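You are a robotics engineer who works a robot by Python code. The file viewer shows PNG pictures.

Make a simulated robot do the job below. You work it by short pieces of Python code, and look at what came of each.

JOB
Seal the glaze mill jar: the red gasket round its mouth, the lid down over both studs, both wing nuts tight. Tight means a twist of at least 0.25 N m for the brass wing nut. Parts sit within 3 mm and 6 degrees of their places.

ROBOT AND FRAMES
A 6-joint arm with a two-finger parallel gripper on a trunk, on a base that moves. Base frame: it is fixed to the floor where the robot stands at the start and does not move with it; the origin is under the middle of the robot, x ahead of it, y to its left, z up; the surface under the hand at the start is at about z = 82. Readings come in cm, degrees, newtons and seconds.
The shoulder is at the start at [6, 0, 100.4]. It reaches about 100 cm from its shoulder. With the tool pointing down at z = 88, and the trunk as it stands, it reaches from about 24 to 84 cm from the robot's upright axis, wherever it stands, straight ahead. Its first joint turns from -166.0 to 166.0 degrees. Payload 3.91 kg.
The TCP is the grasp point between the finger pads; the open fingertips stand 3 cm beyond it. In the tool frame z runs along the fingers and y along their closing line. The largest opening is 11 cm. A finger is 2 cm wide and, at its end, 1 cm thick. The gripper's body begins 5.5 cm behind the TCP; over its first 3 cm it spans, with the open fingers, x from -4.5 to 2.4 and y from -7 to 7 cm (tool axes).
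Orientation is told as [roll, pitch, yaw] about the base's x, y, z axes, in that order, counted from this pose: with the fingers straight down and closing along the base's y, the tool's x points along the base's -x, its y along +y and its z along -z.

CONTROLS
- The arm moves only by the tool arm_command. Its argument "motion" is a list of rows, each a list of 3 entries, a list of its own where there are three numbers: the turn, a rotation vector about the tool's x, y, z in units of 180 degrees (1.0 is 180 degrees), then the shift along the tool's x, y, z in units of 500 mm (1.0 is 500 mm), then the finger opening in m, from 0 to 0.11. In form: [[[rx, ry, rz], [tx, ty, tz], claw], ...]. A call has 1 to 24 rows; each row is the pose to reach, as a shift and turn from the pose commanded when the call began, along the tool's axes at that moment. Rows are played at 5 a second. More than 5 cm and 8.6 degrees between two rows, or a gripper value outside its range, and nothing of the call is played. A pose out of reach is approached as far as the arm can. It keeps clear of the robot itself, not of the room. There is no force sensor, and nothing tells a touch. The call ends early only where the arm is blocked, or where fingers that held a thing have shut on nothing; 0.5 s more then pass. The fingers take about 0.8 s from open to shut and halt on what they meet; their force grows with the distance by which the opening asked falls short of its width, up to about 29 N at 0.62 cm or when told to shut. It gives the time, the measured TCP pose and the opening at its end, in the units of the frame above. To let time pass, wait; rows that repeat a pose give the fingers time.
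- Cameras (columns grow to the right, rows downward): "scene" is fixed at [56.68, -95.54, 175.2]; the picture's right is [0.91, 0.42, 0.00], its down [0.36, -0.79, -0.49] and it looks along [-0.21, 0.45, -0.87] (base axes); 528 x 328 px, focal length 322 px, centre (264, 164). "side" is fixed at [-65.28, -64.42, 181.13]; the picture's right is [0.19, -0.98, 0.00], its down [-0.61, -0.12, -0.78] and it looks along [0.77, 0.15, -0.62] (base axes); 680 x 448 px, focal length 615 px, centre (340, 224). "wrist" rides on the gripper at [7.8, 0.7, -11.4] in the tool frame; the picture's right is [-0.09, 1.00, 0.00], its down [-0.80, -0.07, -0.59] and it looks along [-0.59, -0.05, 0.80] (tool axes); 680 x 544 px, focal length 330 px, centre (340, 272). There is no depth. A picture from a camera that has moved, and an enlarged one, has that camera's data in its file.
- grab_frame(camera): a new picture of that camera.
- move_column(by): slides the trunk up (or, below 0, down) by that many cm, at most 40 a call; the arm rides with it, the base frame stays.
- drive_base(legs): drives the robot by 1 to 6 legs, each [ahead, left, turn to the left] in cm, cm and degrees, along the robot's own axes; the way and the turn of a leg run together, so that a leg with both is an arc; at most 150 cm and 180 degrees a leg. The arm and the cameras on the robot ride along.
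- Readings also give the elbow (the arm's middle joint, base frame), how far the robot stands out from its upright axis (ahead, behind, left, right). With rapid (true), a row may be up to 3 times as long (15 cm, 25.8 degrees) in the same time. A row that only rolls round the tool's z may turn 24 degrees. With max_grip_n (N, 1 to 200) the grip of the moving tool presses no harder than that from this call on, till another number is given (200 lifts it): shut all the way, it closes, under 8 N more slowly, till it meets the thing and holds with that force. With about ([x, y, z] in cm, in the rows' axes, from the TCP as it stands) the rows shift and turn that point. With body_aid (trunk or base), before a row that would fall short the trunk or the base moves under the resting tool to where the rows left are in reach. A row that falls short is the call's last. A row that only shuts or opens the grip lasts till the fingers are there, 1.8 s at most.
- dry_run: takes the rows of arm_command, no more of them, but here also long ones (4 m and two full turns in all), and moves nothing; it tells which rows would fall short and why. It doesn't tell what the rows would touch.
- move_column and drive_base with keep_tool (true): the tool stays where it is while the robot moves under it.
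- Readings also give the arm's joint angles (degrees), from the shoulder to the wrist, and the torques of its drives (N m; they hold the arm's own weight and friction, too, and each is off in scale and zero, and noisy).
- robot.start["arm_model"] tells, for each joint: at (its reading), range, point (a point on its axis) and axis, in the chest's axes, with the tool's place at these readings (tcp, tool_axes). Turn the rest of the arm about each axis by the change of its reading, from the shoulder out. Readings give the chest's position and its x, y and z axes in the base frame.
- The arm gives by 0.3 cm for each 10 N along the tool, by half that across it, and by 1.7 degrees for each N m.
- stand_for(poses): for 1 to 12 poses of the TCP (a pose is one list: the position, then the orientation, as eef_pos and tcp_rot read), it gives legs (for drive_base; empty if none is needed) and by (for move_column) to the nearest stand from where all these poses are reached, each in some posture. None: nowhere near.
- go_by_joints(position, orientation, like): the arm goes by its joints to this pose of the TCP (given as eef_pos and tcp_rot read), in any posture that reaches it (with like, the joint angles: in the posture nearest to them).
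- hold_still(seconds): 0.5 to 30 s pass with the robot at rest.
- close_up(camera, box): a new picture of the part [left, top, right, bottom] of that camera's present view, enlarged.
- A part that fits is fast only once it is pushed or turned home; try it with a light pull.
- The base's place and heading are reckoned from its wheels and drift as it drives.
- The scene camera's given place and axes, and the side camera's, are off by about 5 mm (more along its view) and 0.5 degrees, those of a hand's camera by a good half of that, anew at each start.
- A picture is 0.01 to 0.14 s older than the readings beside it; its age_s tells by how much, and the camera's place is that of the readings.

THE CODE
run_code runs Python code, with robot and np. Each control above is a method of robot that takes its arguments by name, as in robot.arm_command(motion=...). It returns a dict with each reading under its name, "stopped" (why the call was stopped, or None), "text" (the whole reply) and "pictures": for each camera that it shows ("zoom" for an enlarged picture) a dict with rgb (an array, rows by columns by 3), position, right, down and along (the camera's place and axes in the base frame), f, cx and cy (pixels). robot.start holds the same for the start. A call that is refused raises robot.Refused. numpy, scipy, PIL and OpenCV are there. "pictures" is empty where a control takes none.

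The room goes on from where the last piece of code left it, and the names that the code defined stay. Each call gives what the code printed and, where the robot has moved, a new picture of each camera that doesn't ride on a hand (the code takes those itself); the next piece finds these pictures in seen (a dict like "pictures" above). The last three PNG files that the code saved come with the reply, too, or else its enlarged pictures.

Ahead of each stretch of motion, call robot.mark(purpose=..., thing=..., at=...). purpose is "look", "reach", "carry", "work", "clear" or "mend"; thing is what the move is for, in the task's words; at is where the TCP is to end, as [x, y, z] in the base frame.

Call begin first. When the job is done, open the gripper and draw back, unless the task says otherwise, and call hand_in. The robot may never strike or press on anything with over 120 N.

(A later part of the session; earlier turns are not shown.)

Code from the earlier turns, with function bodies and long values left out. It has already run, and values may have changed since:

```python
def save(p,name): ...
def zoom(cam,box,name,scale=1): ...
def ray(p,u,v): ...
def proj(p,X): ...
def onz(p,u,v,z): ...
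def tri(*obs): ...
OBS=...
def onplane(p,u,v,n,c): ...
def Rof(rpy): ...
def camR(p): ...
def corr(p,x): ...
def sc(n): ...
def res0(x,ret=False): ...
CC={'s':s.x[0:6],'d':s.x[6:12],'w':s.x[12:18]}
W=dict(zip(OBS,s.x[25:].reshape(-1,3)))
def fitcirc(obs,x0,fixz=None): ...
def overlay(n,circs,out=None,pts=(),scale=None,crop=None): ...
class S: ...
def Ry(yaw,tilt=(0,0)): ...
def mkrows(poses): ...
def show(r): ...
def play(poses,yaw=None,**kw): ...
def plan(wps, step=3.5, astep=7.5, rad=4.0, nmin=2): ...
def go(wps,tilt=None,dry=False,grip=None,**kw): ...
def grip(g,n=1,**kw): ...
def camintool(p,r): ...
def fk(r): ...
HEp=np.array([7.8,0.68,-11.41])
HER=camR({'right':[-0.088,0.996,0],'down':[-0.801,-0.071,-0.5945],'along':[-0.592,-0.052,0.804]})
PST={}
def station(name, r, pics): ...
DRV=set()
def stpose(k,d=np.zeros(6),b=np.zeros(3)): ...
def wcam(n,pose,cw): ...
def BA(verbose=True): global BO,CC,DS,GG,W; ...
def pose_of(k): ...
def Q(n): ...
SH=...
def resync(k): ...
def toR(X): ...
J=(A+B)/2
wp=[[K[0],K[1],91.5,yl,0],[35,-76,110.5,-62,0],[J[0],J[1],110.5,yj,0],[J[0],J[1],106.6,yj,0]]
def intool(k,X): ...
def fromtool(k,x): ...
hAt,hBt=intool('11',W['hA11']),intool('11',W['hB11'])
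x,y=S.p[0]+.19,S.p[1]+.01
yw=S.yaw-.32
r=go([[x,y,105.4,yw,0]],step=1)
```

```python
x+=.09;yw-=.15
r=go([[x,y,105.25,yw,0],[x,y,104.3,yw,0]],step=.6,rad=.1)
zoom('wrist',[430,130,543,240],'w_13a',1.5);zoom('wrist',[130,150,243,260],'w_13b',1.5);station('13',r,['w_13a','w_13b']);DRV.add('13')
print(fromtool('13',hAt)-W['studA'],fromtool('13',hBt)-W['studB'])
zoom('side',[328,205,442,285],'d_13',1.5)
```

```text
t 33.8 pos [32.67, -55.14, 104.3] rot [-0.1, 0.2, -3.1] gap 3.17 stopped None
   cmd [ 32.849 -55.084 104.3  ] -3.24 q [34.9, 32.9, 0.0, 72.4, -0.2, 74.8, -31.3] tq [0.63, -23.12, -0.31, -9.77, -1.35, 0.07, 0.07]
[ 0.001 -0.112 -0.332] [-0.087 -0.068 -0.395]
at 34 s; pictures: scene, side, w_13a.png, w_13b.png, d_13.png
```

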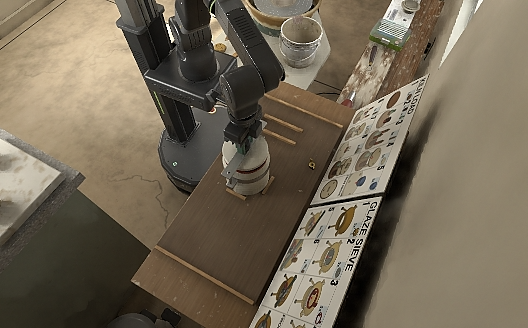

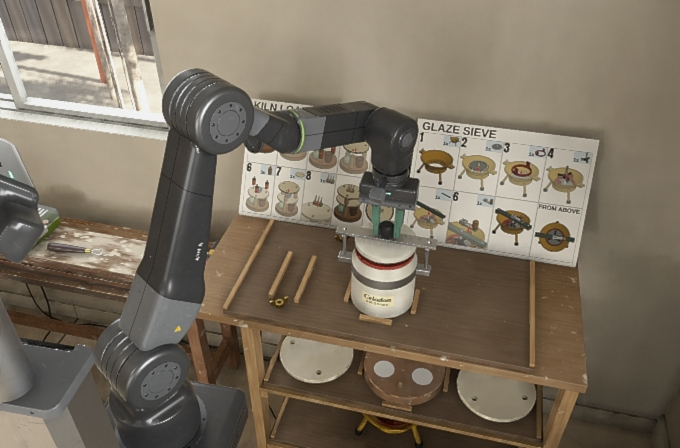

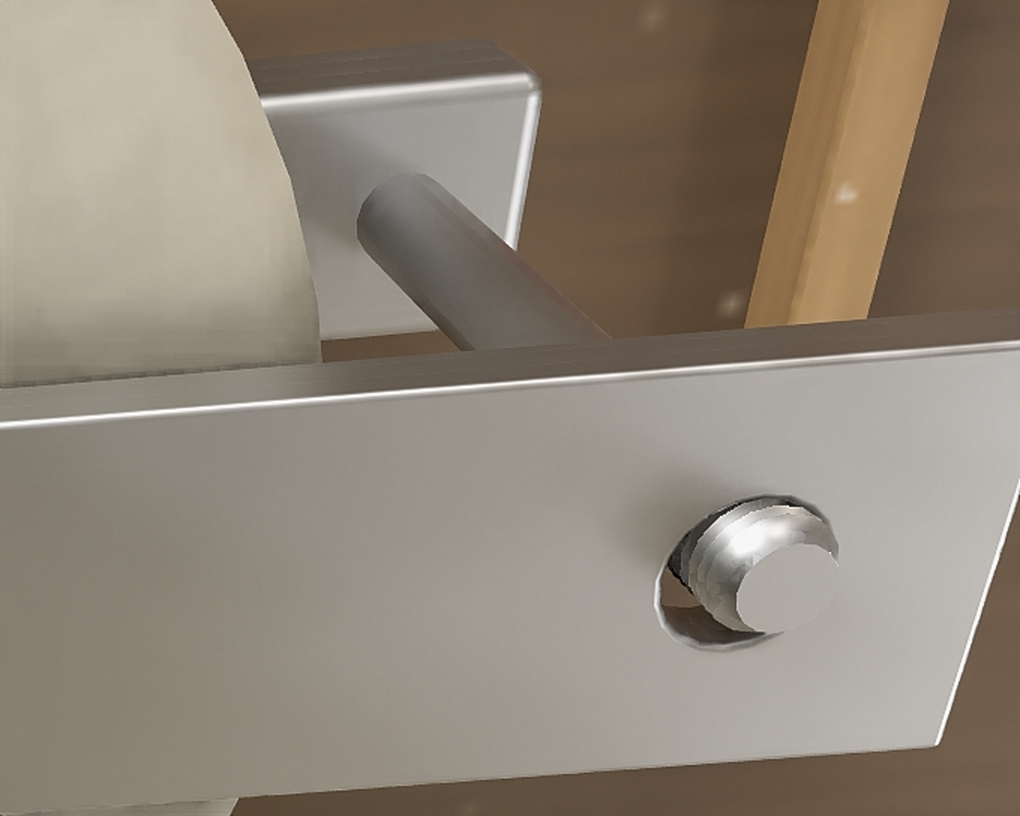

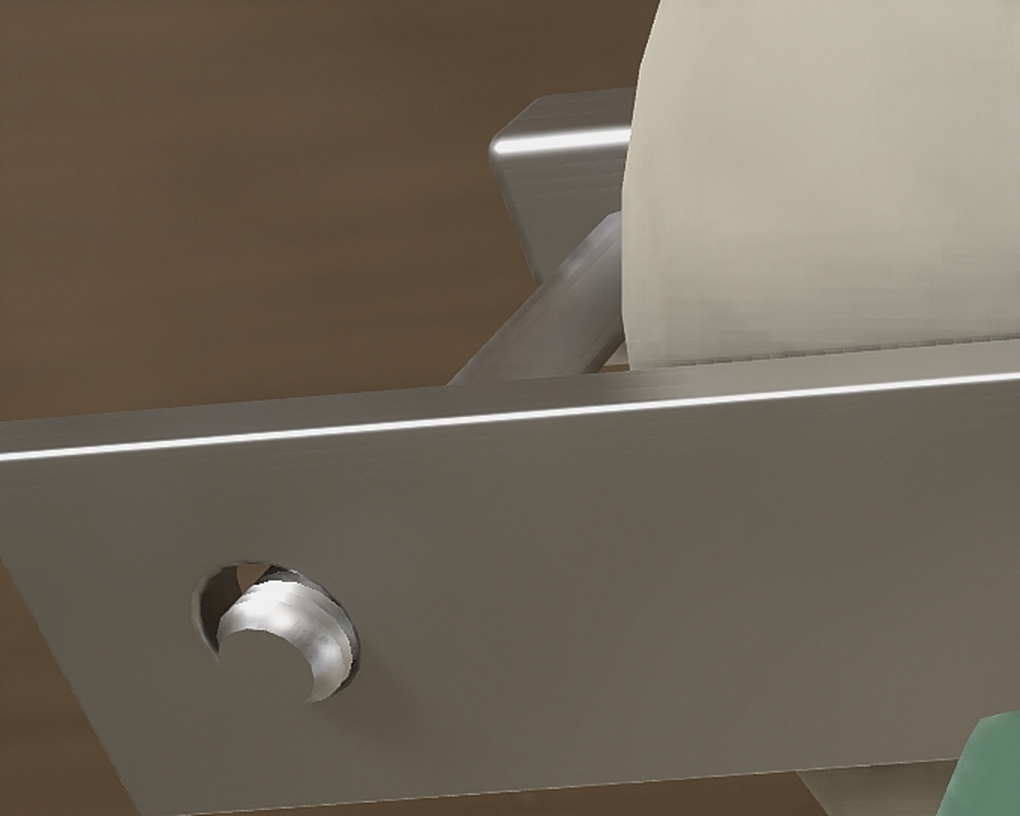

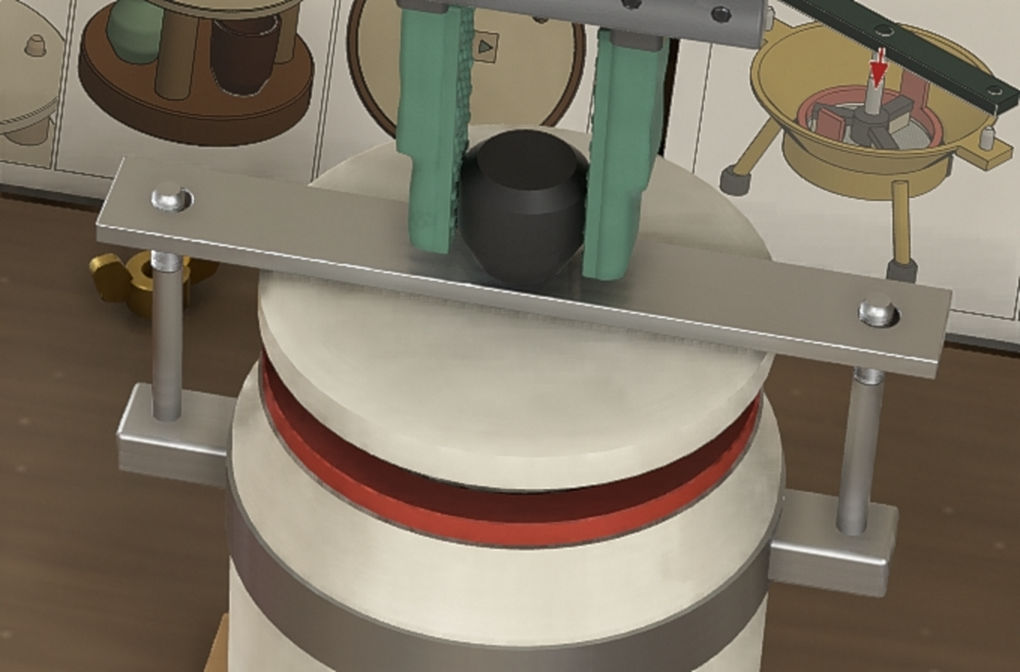

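```python
Kw=(W['h1']+W['h2'])/2
top=fitcirc({'d_lid':[(460,179),(232,340),(762,395),(545,548)],'w_9':[(497,581),(495,118),(310,190),(680,200)],'s_lid':[(540,138),(337,330),(525,513)]},[35.7,-77.5,85,6.4]);print(top)
o,d=ray(Q('d_lid'),545/1.5,578/1.5);ts=np.linspace(120,150,30001);X=o+ts[:,None]*d;i=np.argmax(np.linalg.norm(X[:,:2]-Kw[:2],axis=1)<top[0][3]);und=Kw[2]-X[i,2]
sh=fitcirc(SH,[32.5,-55,97,6]);zbar=sh[0][2]+.6+und;zseat=zbar+3.425;print('underside below bar top',und,'bar top seated',zbar,'tcp',zseat)
y+=.07
r=go([[x,y,zseat-.2,yw,0]],step=.7)
zoom('wrist',[90,40,590,360],'w_14',1.5);station('14',r,['w_14']);DRV.add('14')
print(fromtool('14',hAt)-W['studA'],fromtool('14',hBt)-W['studB'])
zoom('side',[328,205,442,285],'d_14',1.5);zoom('scene',[200,120,295,195],'s_14',2)
```

```text
(array([ 35.76 , -77.5  ,  84.97 ,   6.389]), np.float64(0.03))
underside below bar top 1.8881419320869668 bar top seated 99.36949562635073 tcp 102.79449562635072
t 35.0 pos [32.58, -55.08, 103.07] rot [-0.1, 0.2, -3.1] gap 3.17 stopped None
   cmd [ 32.849 -55.014 102.594] -3.24 q [34.9, 33.6, 0.0, 73.6, -0.2, 72.9, -31.3] tq [2.02, -17.56, -0.19, -5.83, -0.96, -0.08, -0.08]
[-0.079 -0.011 -1.565] [-0.158  0.032 -1.62 ]
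at 35 s; pictures: scene, side, w_14.png, d_14.png, s_14.png
```

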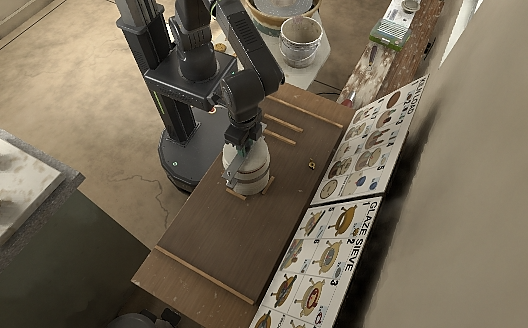

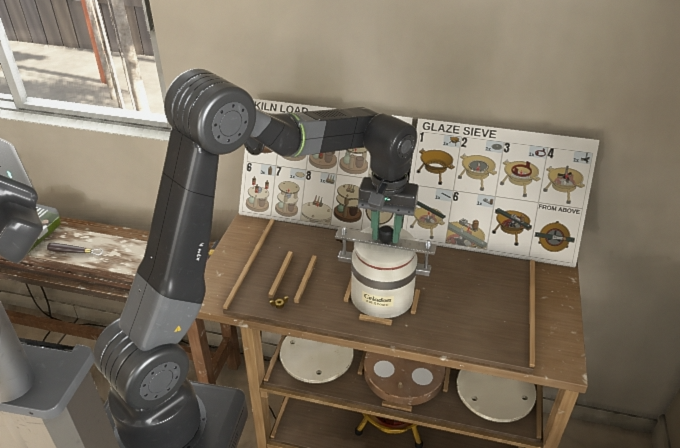

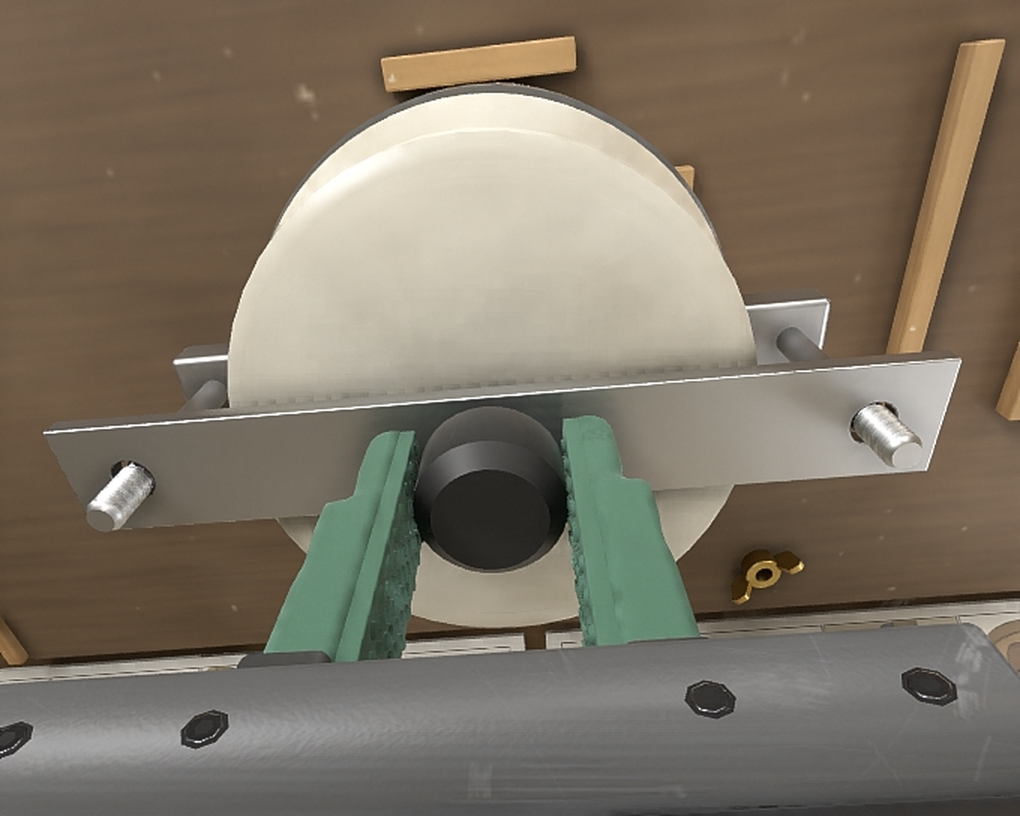

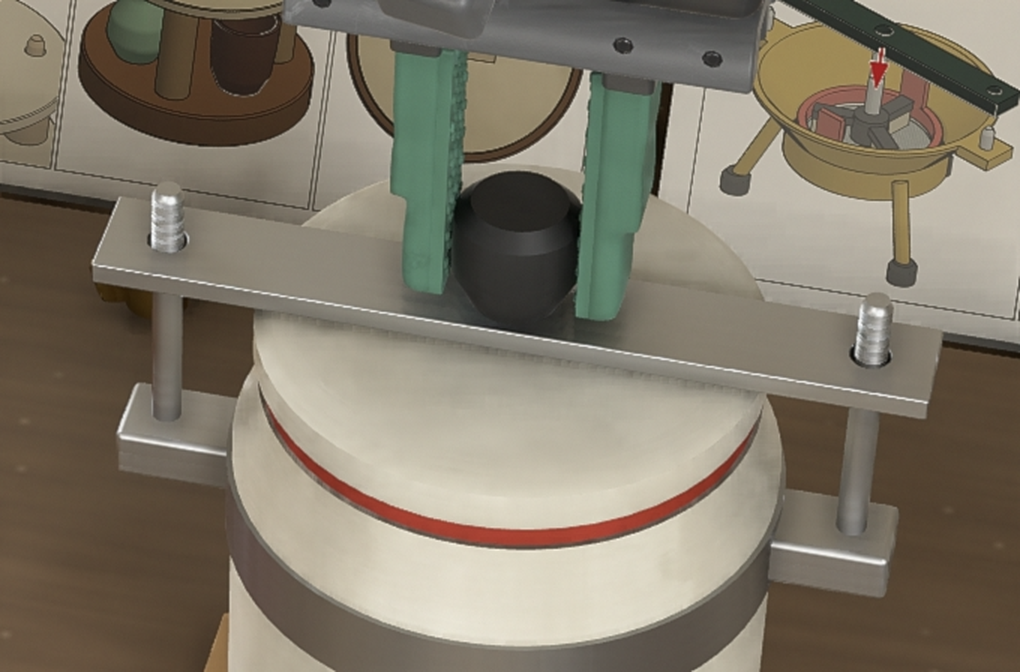

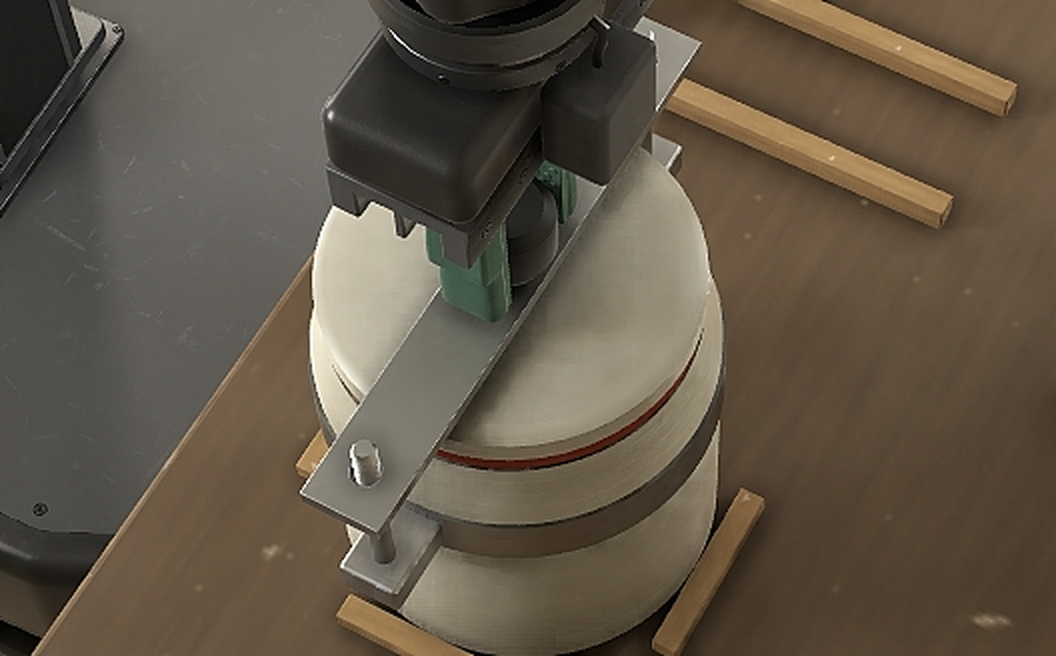

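```python
OBS['studA']+=[('w_13a',787,588),('w_14',907,456.5)];OBS['studB']+=[('w_13b',266,668),('w_14',100,520)]
OBS['sp2']+=[('w_11a',751,165),('w_12a',795,184),('w_13a',846,193.5),('w_14',912,328.5)];OBS['n2'].append(('w_14',763,575));OBS['sp4'].append(('w_14',305,93))
OBS['studA']=[o for o in OBS['studA'] if o[0]!='w_jar']
BA(False);print(W['studA'],W['studB'],W['n1'],W['n2'])
T3=lambda *o:tri(*[(Q(n),u/sc(n),v/sc(n)) for n,u,v in o])
w1a=T3(('w_n1',631,286),('d_gas',286,500),('s_gas',260,149));w1b=T3(('w_n1',397,491),('d_gas',421,464),('s_gas',274,248))
w2a=T3(('s_n2',519,258),('w_n2',590,384),('d_jar',103,131));w2b=T3(('s_n2',547,375),('w_n2',440,487),('d_jar',207,106))
print(w1a,w1b,w2a,w2b)
for a_,b_ in((w1a,w1b),(w2a,w2b)):
    d=a_[0]-b_[0];print(np.degrees(np.arctan2(d[1],d[0])),np.linalg.norm(d))
def cube(n,h=1.5,a=-.1,b=-3.):
    p,R,_=pose_of(PST[n]);return [p+R@(HEp+HER@np.array([i*h,j*h,k])) for i in(-1,1) for j in(-1,1) for k in(a,b)]
overlay('d_hand',[],pts=cube('d_hand'));overlay('d_3',[],pts=cube('d_3'))
n1=W['n1'];overlay('w_5g',[[*n1,1.05],[*n1,.5],[n1[0],n1[1],n1[2]-1.2,1.05]],pts=[w1a[0],w1b[0]],scale=6,crop=[0,1450,900,2200])
```

```text
{'s': array([ 0.067, -0.262, -1.163, -0.433,  0.061, -0.626]), 'd': array([ 0.096, -0.11 ,  0.113,  0.098,  0.027, -0.177]), 'w': array([ 0.341, -0.121,  0.69 ,  0.098,  0.226, -0.021])} [ 0.971  0.063  2.997  2.32  -6.368  4.581  2.521] base [-0.015 -0.013 -0.156] sd w [0.017 0.046 0.069 0.077 0.064 0.059] cost 22.417790528803785
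0 [-0.008  0.041 -0.005  0.028  0.057 -0.017]
1 [ 0.002 -0.015 -0.015  0.018  0.003  0.003]
2 [ 0.018 -0.016  0.005 -0.006 -0.006  0.003]
3 [ 0.029 -0.02   0.018 -0.016 -0.037  0.014]
4 [-0.008  0.025 -0.012  0.005  0.004 -0.   ]
5 [-0.036 -0.009  0.024 -0.006  0.014  0.001]
6 [ 0.  0.  0.  0. -0. -0.]
7 [ 0.  0.  0.  0.  0. -0.]
8 [-0.004 -0.003  0.01  -0.003 -0.003 -0.01 ]
9 [-0.009 -0.004 -0.018 -0.004 -0.006 -0.023]
10 [-0. -0.  0.  0.  0.  0.]
11 [-0.016  0.013 -0.022  0.009  0.019  0.023]
12 [ 0.007 -0.007 -0.001 -0.012 -0.009 -0.01 ]
13 [-0.004 -0.003  0.024  0.023  0.003 -0.004]
14 [ 0.029  0.004 -0.01   0.012 -0.035  0.045]
[ 33.008 -46.331 101.227] [ 32.097 -63.9   101.243] [ 25.454 -33.451  84.327] [ 49.958 -42.908  84.363]
(array([ 24.516, -31.937,  85.155]), [0.1629366483866526, 0.11605107776501687, 0.07989494557715898]) (array([ 26.49 , -34.991,  85.094]), [0.07131383091298368, 0.13984631718917445, 0.07663191403414159]) (array([ 49.016, -41.369,  85.206]), [0.037037566175271236, 0.1394489148592989, 0.13707163347646942]) (array([ 50.999, -44.305,  85.085]), [0.10027463606295169, 0.029280048379241468, 0.12055105208925938])
122.8744701740523 3.63696977358097
124.03932799964257 3.54405169896448
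at 35 s; pictures: o_d_hand.png, o_d_3.png, o_w_5g.png
```

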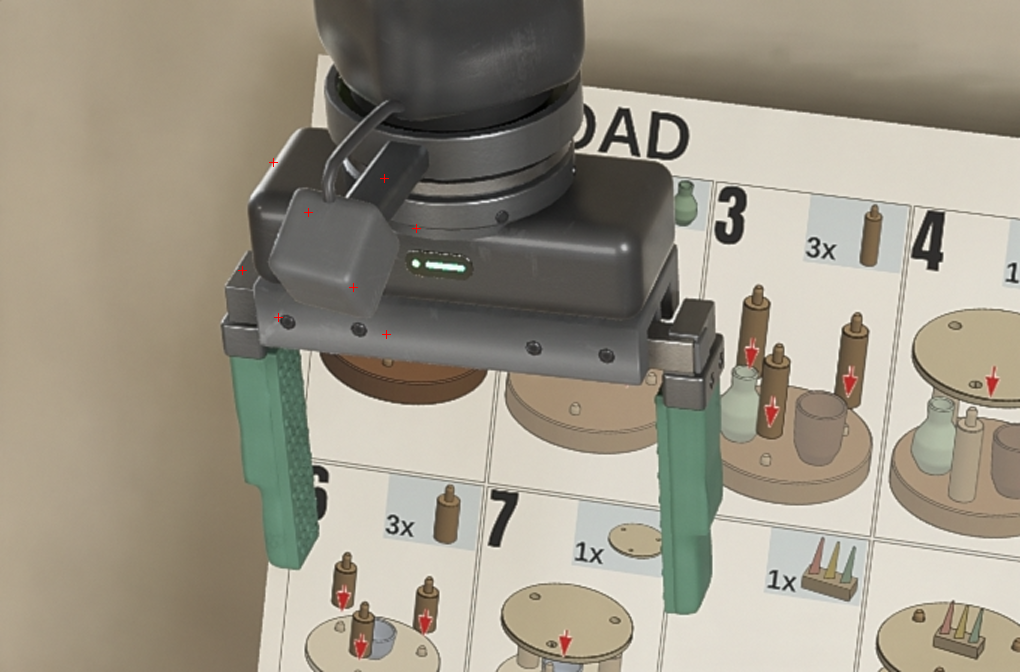

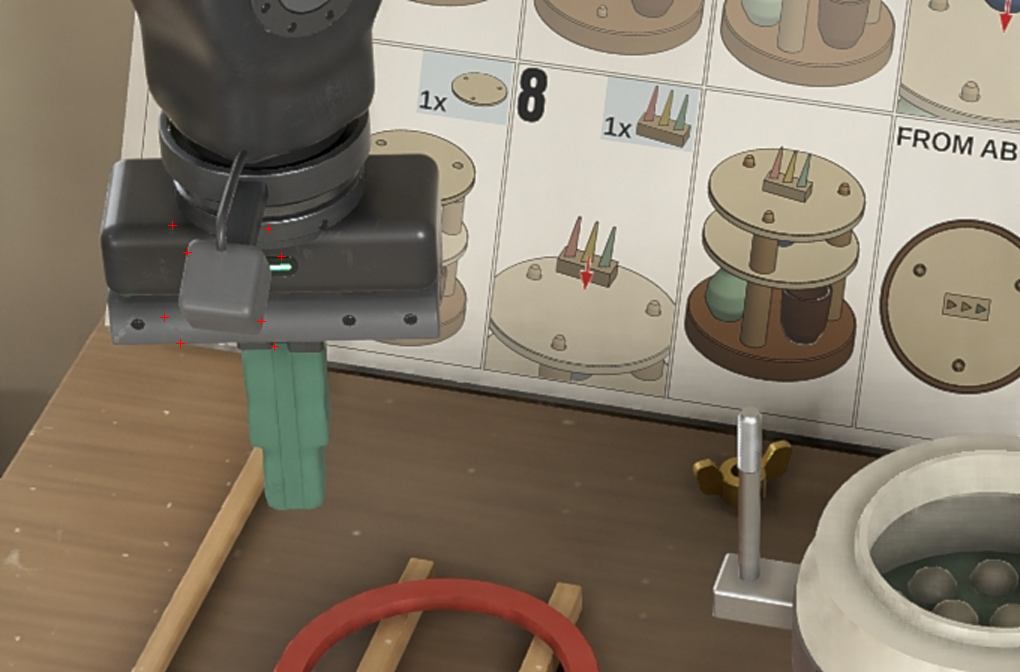

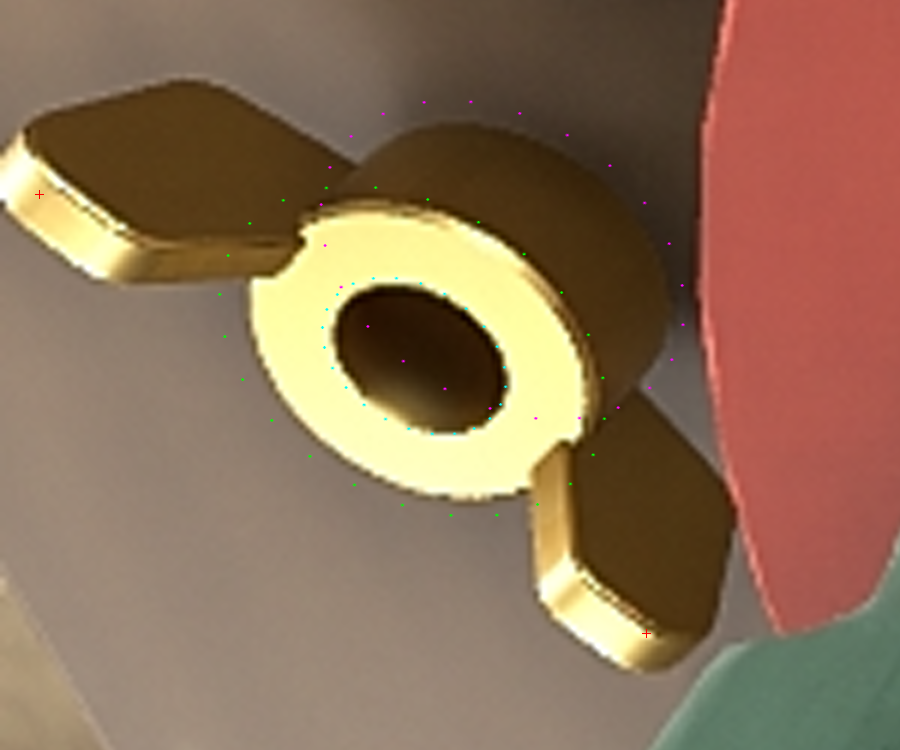

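```python
N1=toR(W['n1']);y1=122.9-BO[2];print(N1)
robot.mark(purpose='clear',thing='lid',at=[32.6,-55,108])
r=play([([x-.05,y,102.95],S.R,3.6),([x-.1,y,103.05],S.R,4.8),([x-.1,y,103.05],S.R,4.8)])
robot.mark(purpose='reach',thing='wing nut',at=[N1[0],N1[1],86.3])
wp=[[32.5,-54.8,110.5,8,4.8],[N1[0],N1[1],106,85,2.7],[N1[0],N1[1],93,y1,2.7],[N1[0],N1[1],88.2,y1,2.7]]
print(plan(wp,astep=8.3,rad=3.5))
r=go(wp,astep=8.3,rad=3.5)
zoom('wrist',[245,140,425,290],'w_15',1.5);print(station('15',r,['w_15']));DRV.add('15')
n1=W['n1'];overlay('w_15',[[*n1,.95],[*n1,.47]],pts=[w1a[0],w1b[0],W['sp8']]);print(intool('15',n1))
zoom('side',[220,190,400,320],'d_15',1.5)
```

```text
[ 25.41  -33.457  84.327]
t 35.9 pos [32.55, -55.12, 103.11] rot [0.0, 0.2, -3.1] gap 4.76 stopped None
   cmd [ 32.749 -55.014 103.05 ] -3.24 q [35.0, 33.5, 0.0, 73.6, -0.2, 73.0, -31.4] tq [1.04, -19.84, -0.22, -7.37, -0.82, 0.08, 0.02]
[[ 32.718 -54.987 103.992  -1.819   4.8  ]
 [ 32.641 -54.921 106.28    1.633   4.8  ]
 [ 32.341 -54.24  109.224   8.403   4.742]
 [ 31.719 -52.444 109.924  16.389   4.568]
 [ 30.992 -50.261 109.543  24.376   4.353]
 [ 30.257 -48.047 109.076  32.362   4.136]
 [ 29.521 -45.834 108.61   40.348   3.918]
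 [ 28.786 -43.62  108.143  48.334   3.7  ]
 [ 28.051 -41.406 107.676  56.321   3.482]
 [ 27.315 -39.193 107.209  64.307   3.264]
 [ 26.58  -36.979 106.743  72.293   3.047]
 [ 25.933 -35.031 106.005  80.279   2.855]
 [ 25.53  -33.819 104.515  88.266   2.736]
 [ 25.41  -33.457 102.156  96.252   2.7  ]
 [ 25.41  -33.457  99.428 104.238   2.7  ]
 [ 25.41  -33.457  96.7   112.224   2.7  ]
 [ 25.41  -33.457  93.588 119.922   2.7  ]
 [ 25.41  -33.457  90.67  123.049   2.7  ]
 [ 25.41  -33.457  88.874 123.056   2.7  ]
 [ 25.41  -33.457  88.2   123.056   2.7  ]]
t 40.9 pos [25.12, -33.52, 88.18] rot [0.0, 0.2, 123.2] gap 2.85 stopped None
   cmd [ 25.41  -33.457  88.2  ] 123.06 q [12.4, 28.8, 0.0, 114.0, -0.3, 37.0, -135.0] tq [1.11, -13.96, -0.34, -3.51, -0.58, -0.17, -0.01]
[array([ 25.12, -33.52,  88.18]), array([ 25.112, -33.482,  88.268]), array([ 25.121, -33.423,  88.194])]
[ 0.128 -0.256  3.888]
at 41 s; pictures: scene, side, w_15.png, o_w_15.png, d_15.png
```

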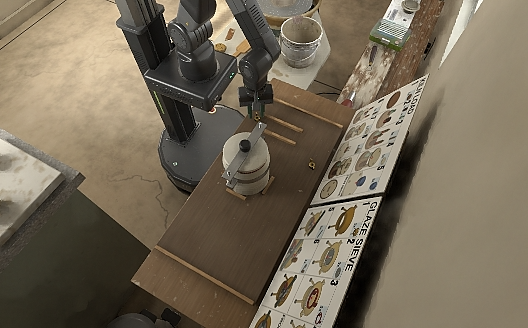

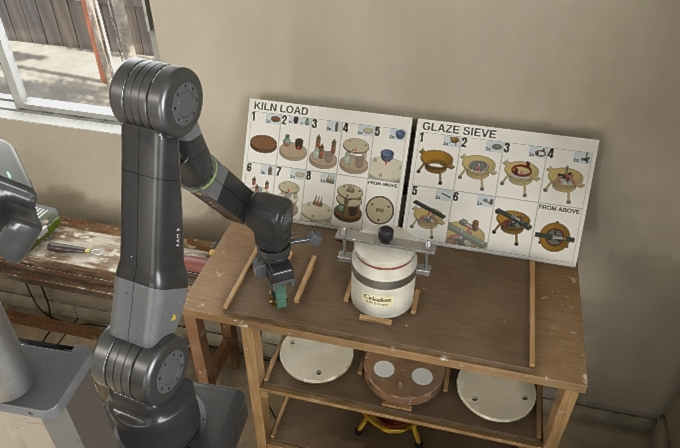

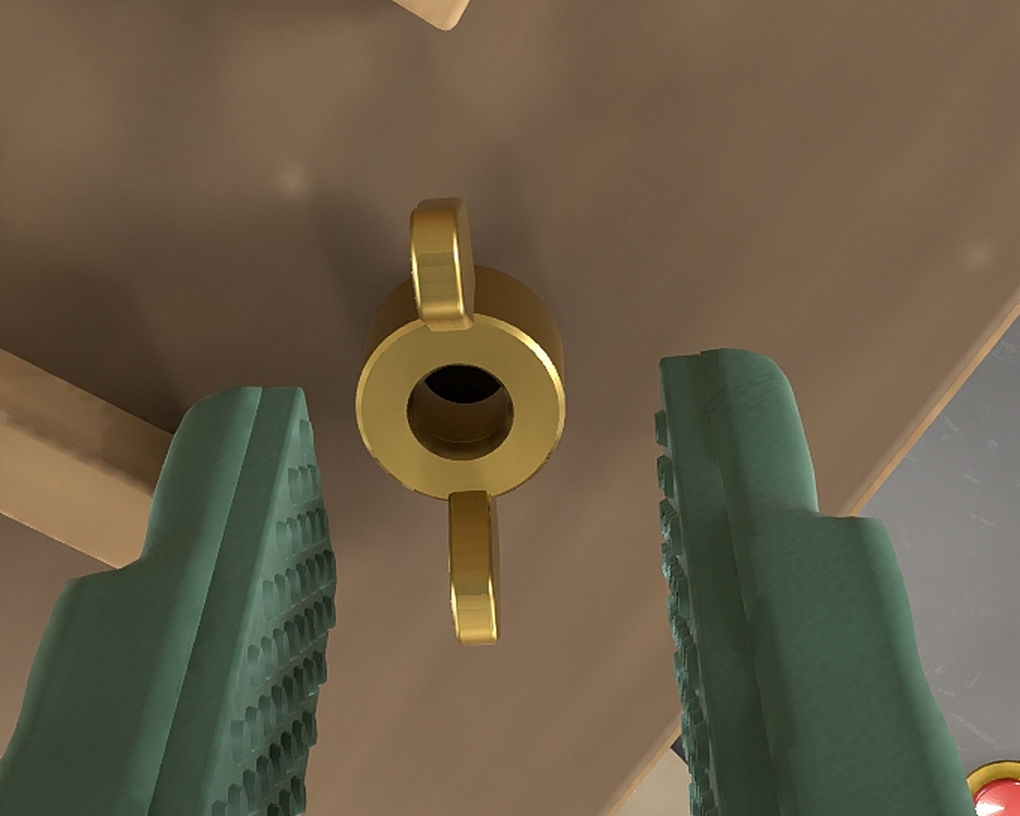

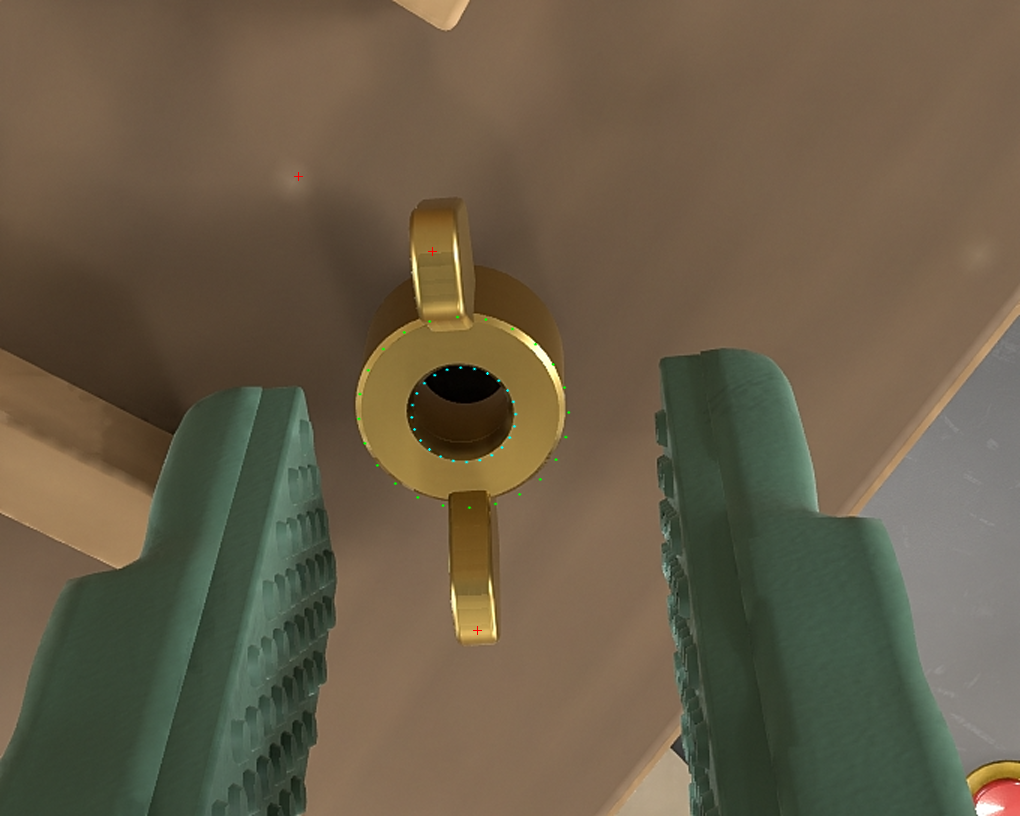

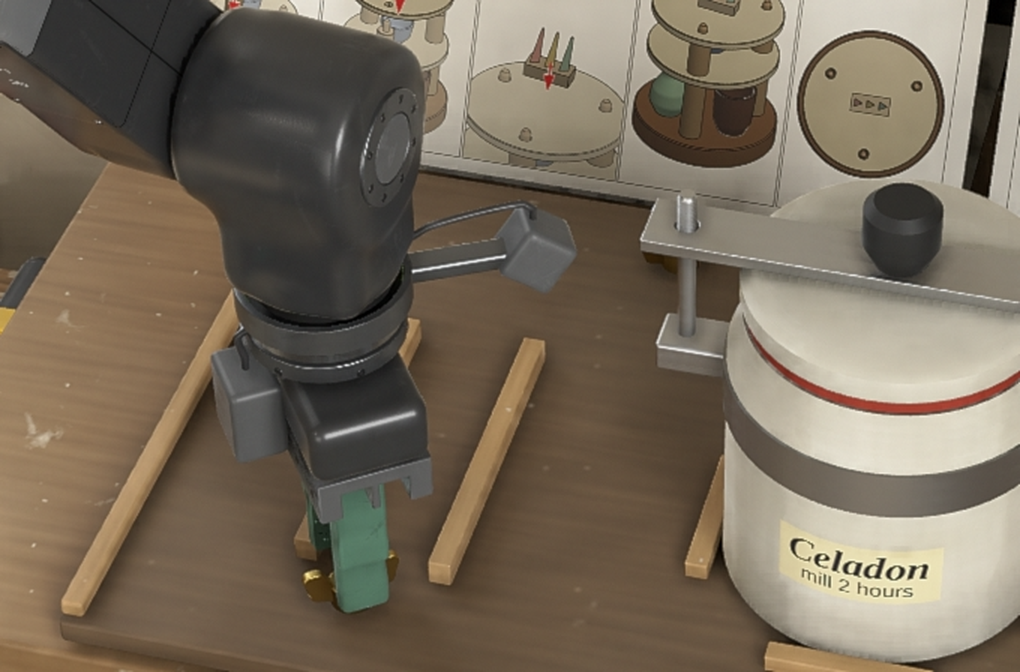

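```python
OBS['n1'].append(('w_15',460.5,412));OBS['sp8'].append(('w_15',293,180))
S.p=S.p+np.array([-.17,0,0])  # my record of the commanded pose ran ahead of the readings
r=go([[N1[0]+.14,N1[1]+.02,87.6,y1,2.6],[N1[0]+.14,N1[1]+.02,86.27,y1,2.6]],step=1,rad=.3)
zoom('wrist',[245,140,425,290],'w_16',1.5);print(station('16',r,['w_16']));DRV.add('16')
overlay('w_16',[[*n1,.95],[*n1,.47]],pts=[w1a[0],w1b[0],W['sp8']]);print(intool('16',n1))
```

```text
t 42.4 pos [25.52, -33.68, 86.21] rot [0.0, 0.2, 123.2] gap 2.53 stopped None
   cmd [ 25.55  -33.437  86.27 ] 123.06 q [12.6, 32.2, 0.0, 114.0, -0.3, 33.6, -135.2] tq [1.51, -15.61, -0.27, -2.71, -0.47, -0.09, -0.04]
[array([ 25.52, -33.68,  86.21]), array([ 25.503, -33.683,  86.228]), array([ 25.518, -33.643,  86.146])]
[-0.242 -0.031  1.867]
at 42 s; pictures: scene, side, w_16.png, o_w_16.png
```

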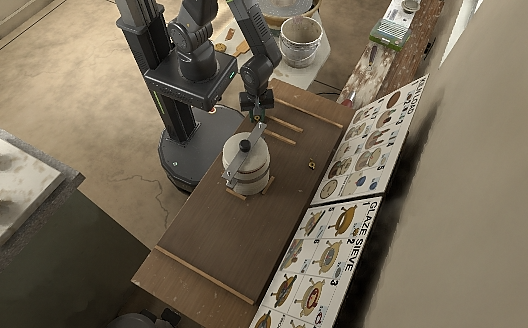

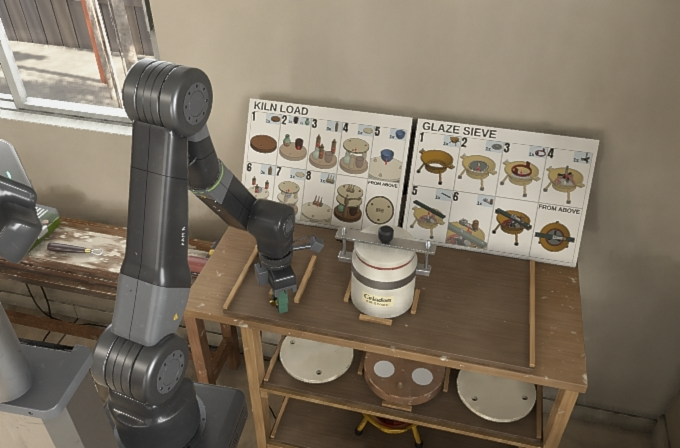

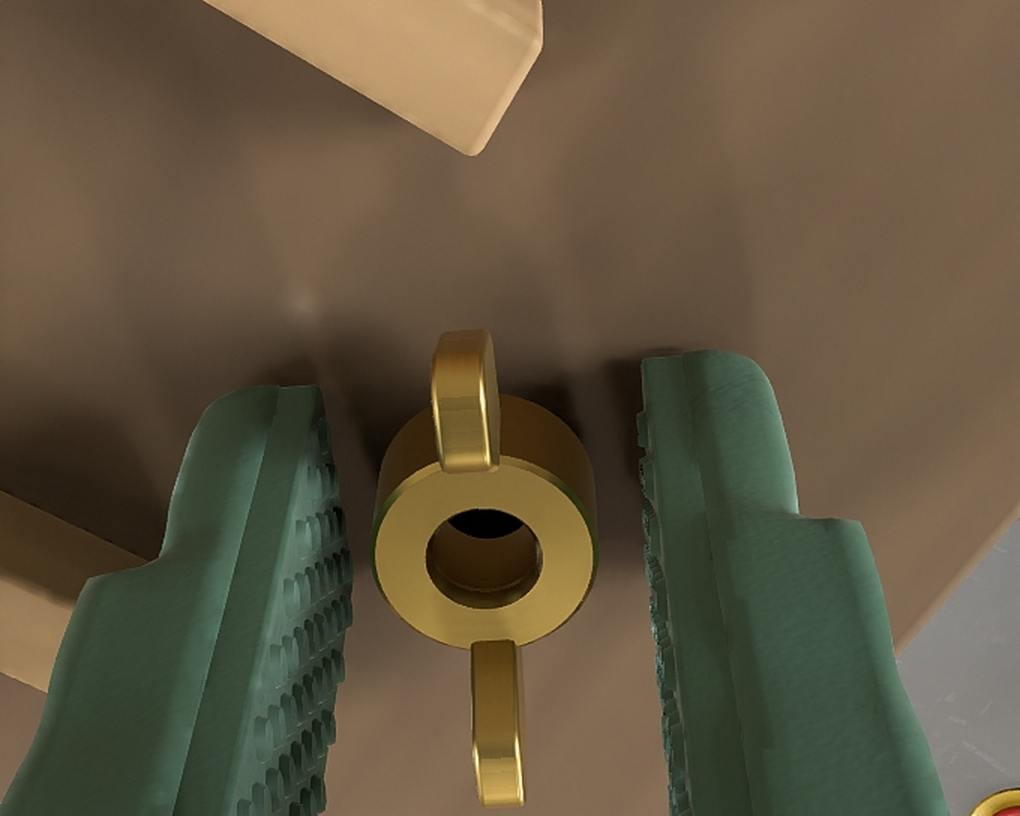

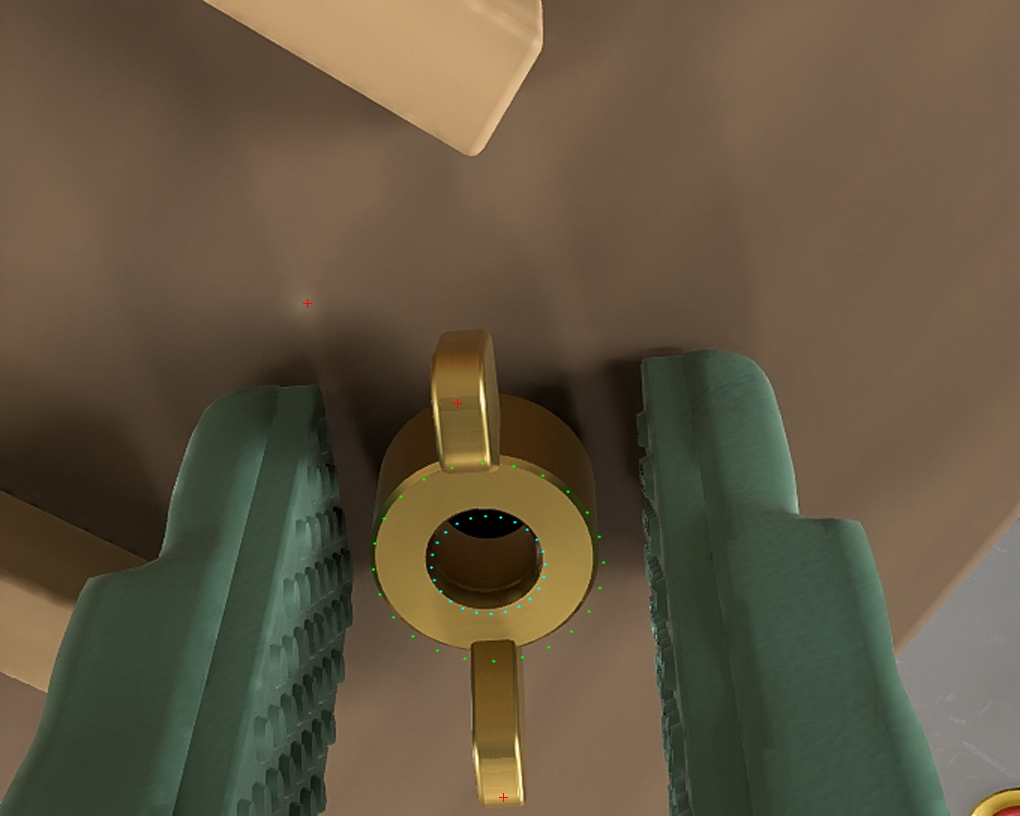

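```python
def tray(n,u,v,zt):
    # pixel of a hand picture -> point in the tool frame at depth zt
    q=wcam(n,(np.zeros(3),np.eye(3)),CC['w']);return onz(q,u/sc(n),v/sc(n),zt)
print(tray('w_16',484.5,558,1.88))
pp=S.p+S.R@np.array([-.17,-.03,-.04])
r=play([(pp,S.R,2.6),(pp,S.R,2.6),(pp,S.R,0)])
zoom('wrist',[245,140,425,290],'w_17',1.5);print(station('17',r,['w_17']));DRV.add('17')
overlay('w_17',[[*n1,.95],[*n1,.47]],pts=[w1a[0],w1b[0],W['sp8']]);print(intool('17',n1))
```

```text
[-0.17  -0.057  1.88 ]
t 43.4 pos [25.55, -33.41, 86.35] rot [0.1, 0.2, 123.2] gap 1.78 stopped None
   cmd [ 25.482 -33.278  86.31 ] 123.06 q [12.3, 31.9, 0.0, 114.2, -0.3, 33.7, -134.9] tq [0.88, -15.11, -0.22, -2.27, -0.47, -0.08, 0.05]
[array([ 25.55, -33.41,  86.35]), array([ 25.429, -33.482,  86.35 ]), array([ 25.283, -33.413,  86.324])]
[0.006 0.02  2.015]
at 43 s; pictures: scene, side, w_17.png, o_w_17.png
```

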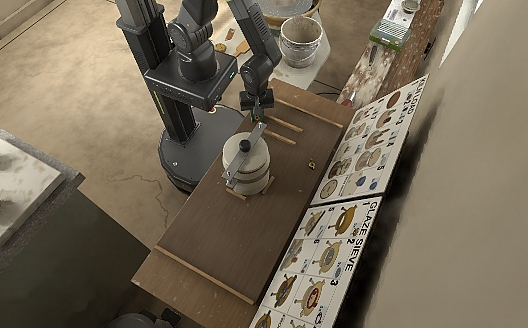

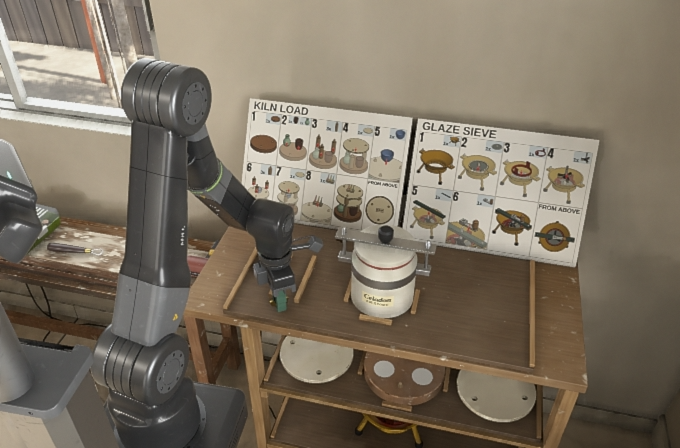

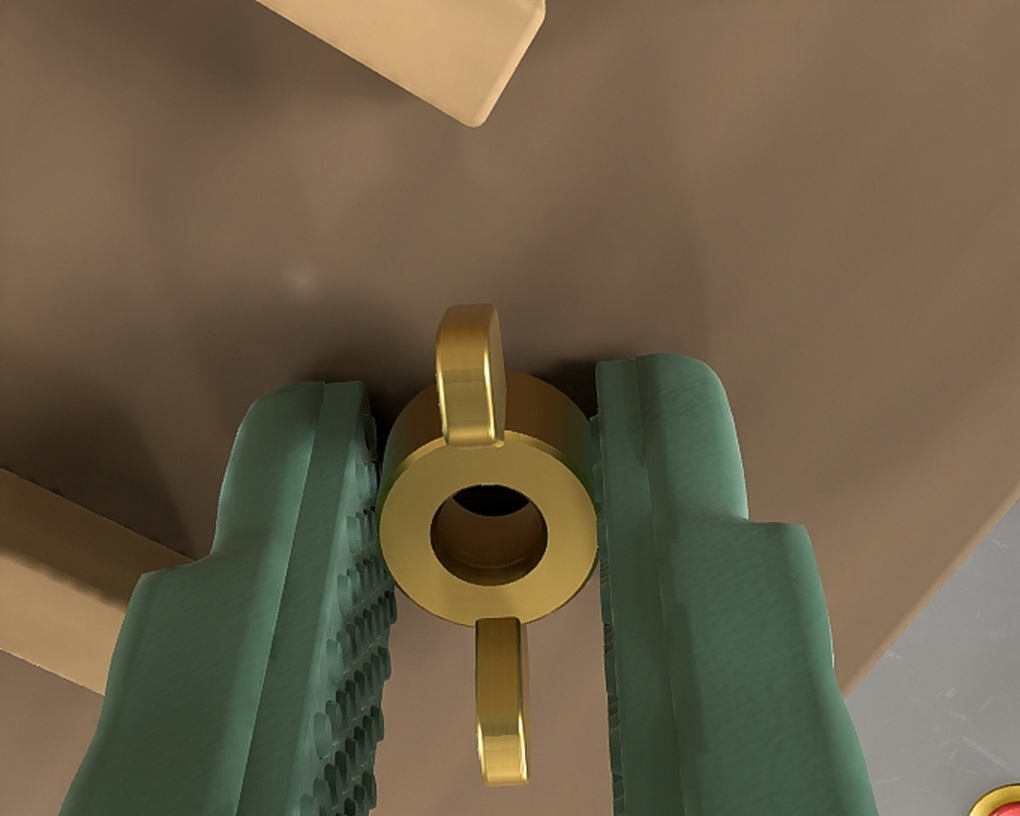

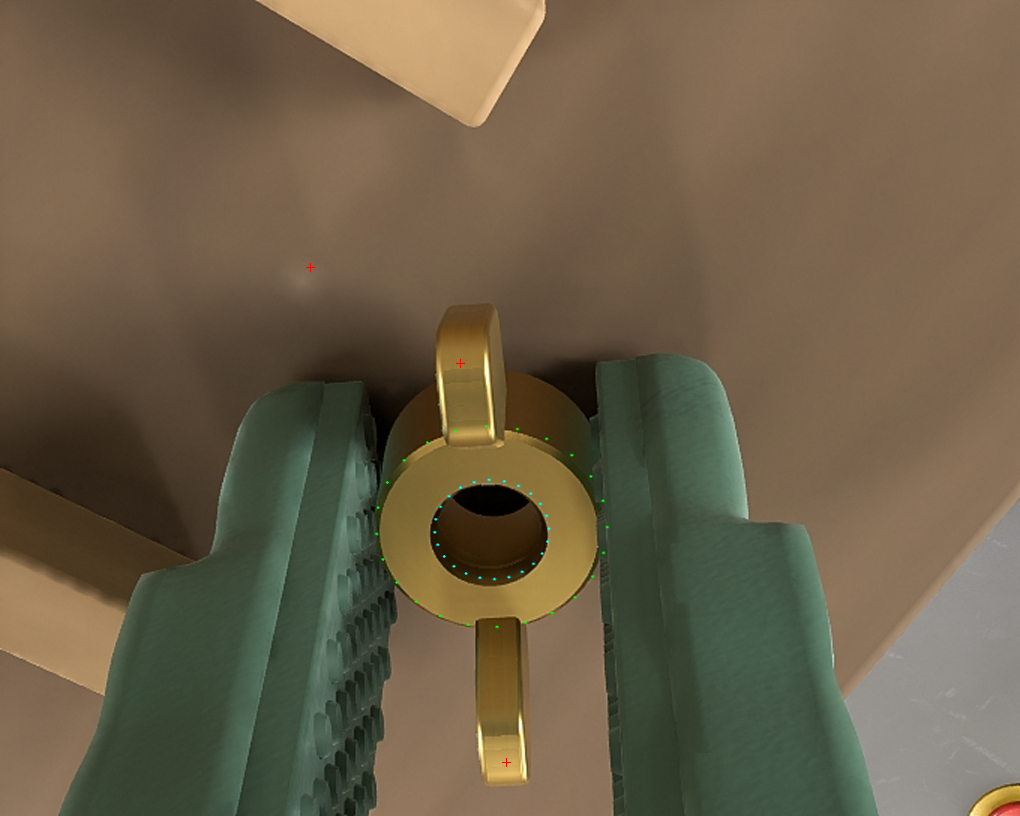

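```python
print(tray('w_17',489,535,2.0))
B=toR(W['studB']);A=toR(W['studA']);print(A,B)
robot.mark(purpose='carry',thing='wing nut',at=[B[0],B[1],103.6])
wp=[[N1[0],N1[1]-.3,109.5,122,0],[B[0],B[1],109.5,121,0],[B[0],B[1],105.2,121,0]]
print(plan(wp,rad=7))
r=go(wp,rad=7)
def look(k,stud,box_d,box_s):
    zoom('wrist',[245,140,425,290],'w_'+k,1.5);station(k,S.r,['w_'+k,'d_'+k,'s_'+k]);DRV.add(k)
    s_=W[stud];print('stud in tool',intool(k,s_),'tcp-stud',pose_of(k)[0]-s_)
    overlay('w_'+k,[[*s_,.27],[*(s_-[0,0,1.6]),.4]])
    zoom('side',box_d,'d_'+k,1.5);zoom('scene',box_s,'s_'+k,2)
lookB=lambda k:look(k,'studB',[375,195,488,270],[185,150,273,205])
lookB('18')
```

```text
[-0.026 -0.007  2.   ]
[ 32.999 -46.317 101.227] [ 32.136 -63.887 101.243]
[[ 25.48  -33.297  87.231 123.014   0.   ]
 [ 25.473 -33.343  89.468 122.913   0.   ]
 [ 25.462 -33.411  92.757 122.763   0.   ]
 [ 25.452 -33.479  96.047 122.613   0.   ]
 [ 25.442 -33.547  99.336 122.463   0.   ]
 [ 25.432 -33.618 102.625 122.313   0.   ]
 [ 25.54  -34.211 105.841 122.149   0.   ]
 [ 25.961 -36.188 108.369 121.97    0.   ]
 [ 26.626 -39.201 109.419 121.823   0.   ]
 [ 27.341 -42.409 109.5   121.713   0.   ]
 [ 28.058 -45.62  109.5   121.606   0.   ]
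 [ 28.775 -48.832 109.5   121.5     0.   ]
 [ 29.492 -52.043 109.5   121.393   0.   ]
 [ 30.209 -55.254 109.5   121.287   0.   ]
 [ 30.925 -58.464 109.474 121.18    0.   ]
 [ 31.636 -61.651 109.105 121.074   0.   ]
 [ 32.129 -63.857 107.61  121.001   0.   ]
 [ 32.136 -63.887 105.858 121.      0.   ]
 [ 32.136 -63.887 105.2   121.      0.   ]]
t 48.4 pos [32.06, -63.87, 105.32] rot [0.1, 0.3, 121.2] gap 1.78 stopped None
   cmd [ 32.136 -63.887 105.2  ] 121.0 q [42.4, 39.6, 0.0, 59.7, -0.2, 80.3, -163.2] tq [0.75, -23.91, -0.36, -7.57, -0.96, -0.17, 0.0]
stud in tool [-0.067 -0.142  4.045] tcp-stud [-0.093 -0.109  4.046]
at 48 s; pictures: scene, side, o_w_18.png, d_18.png, s_18.png
```

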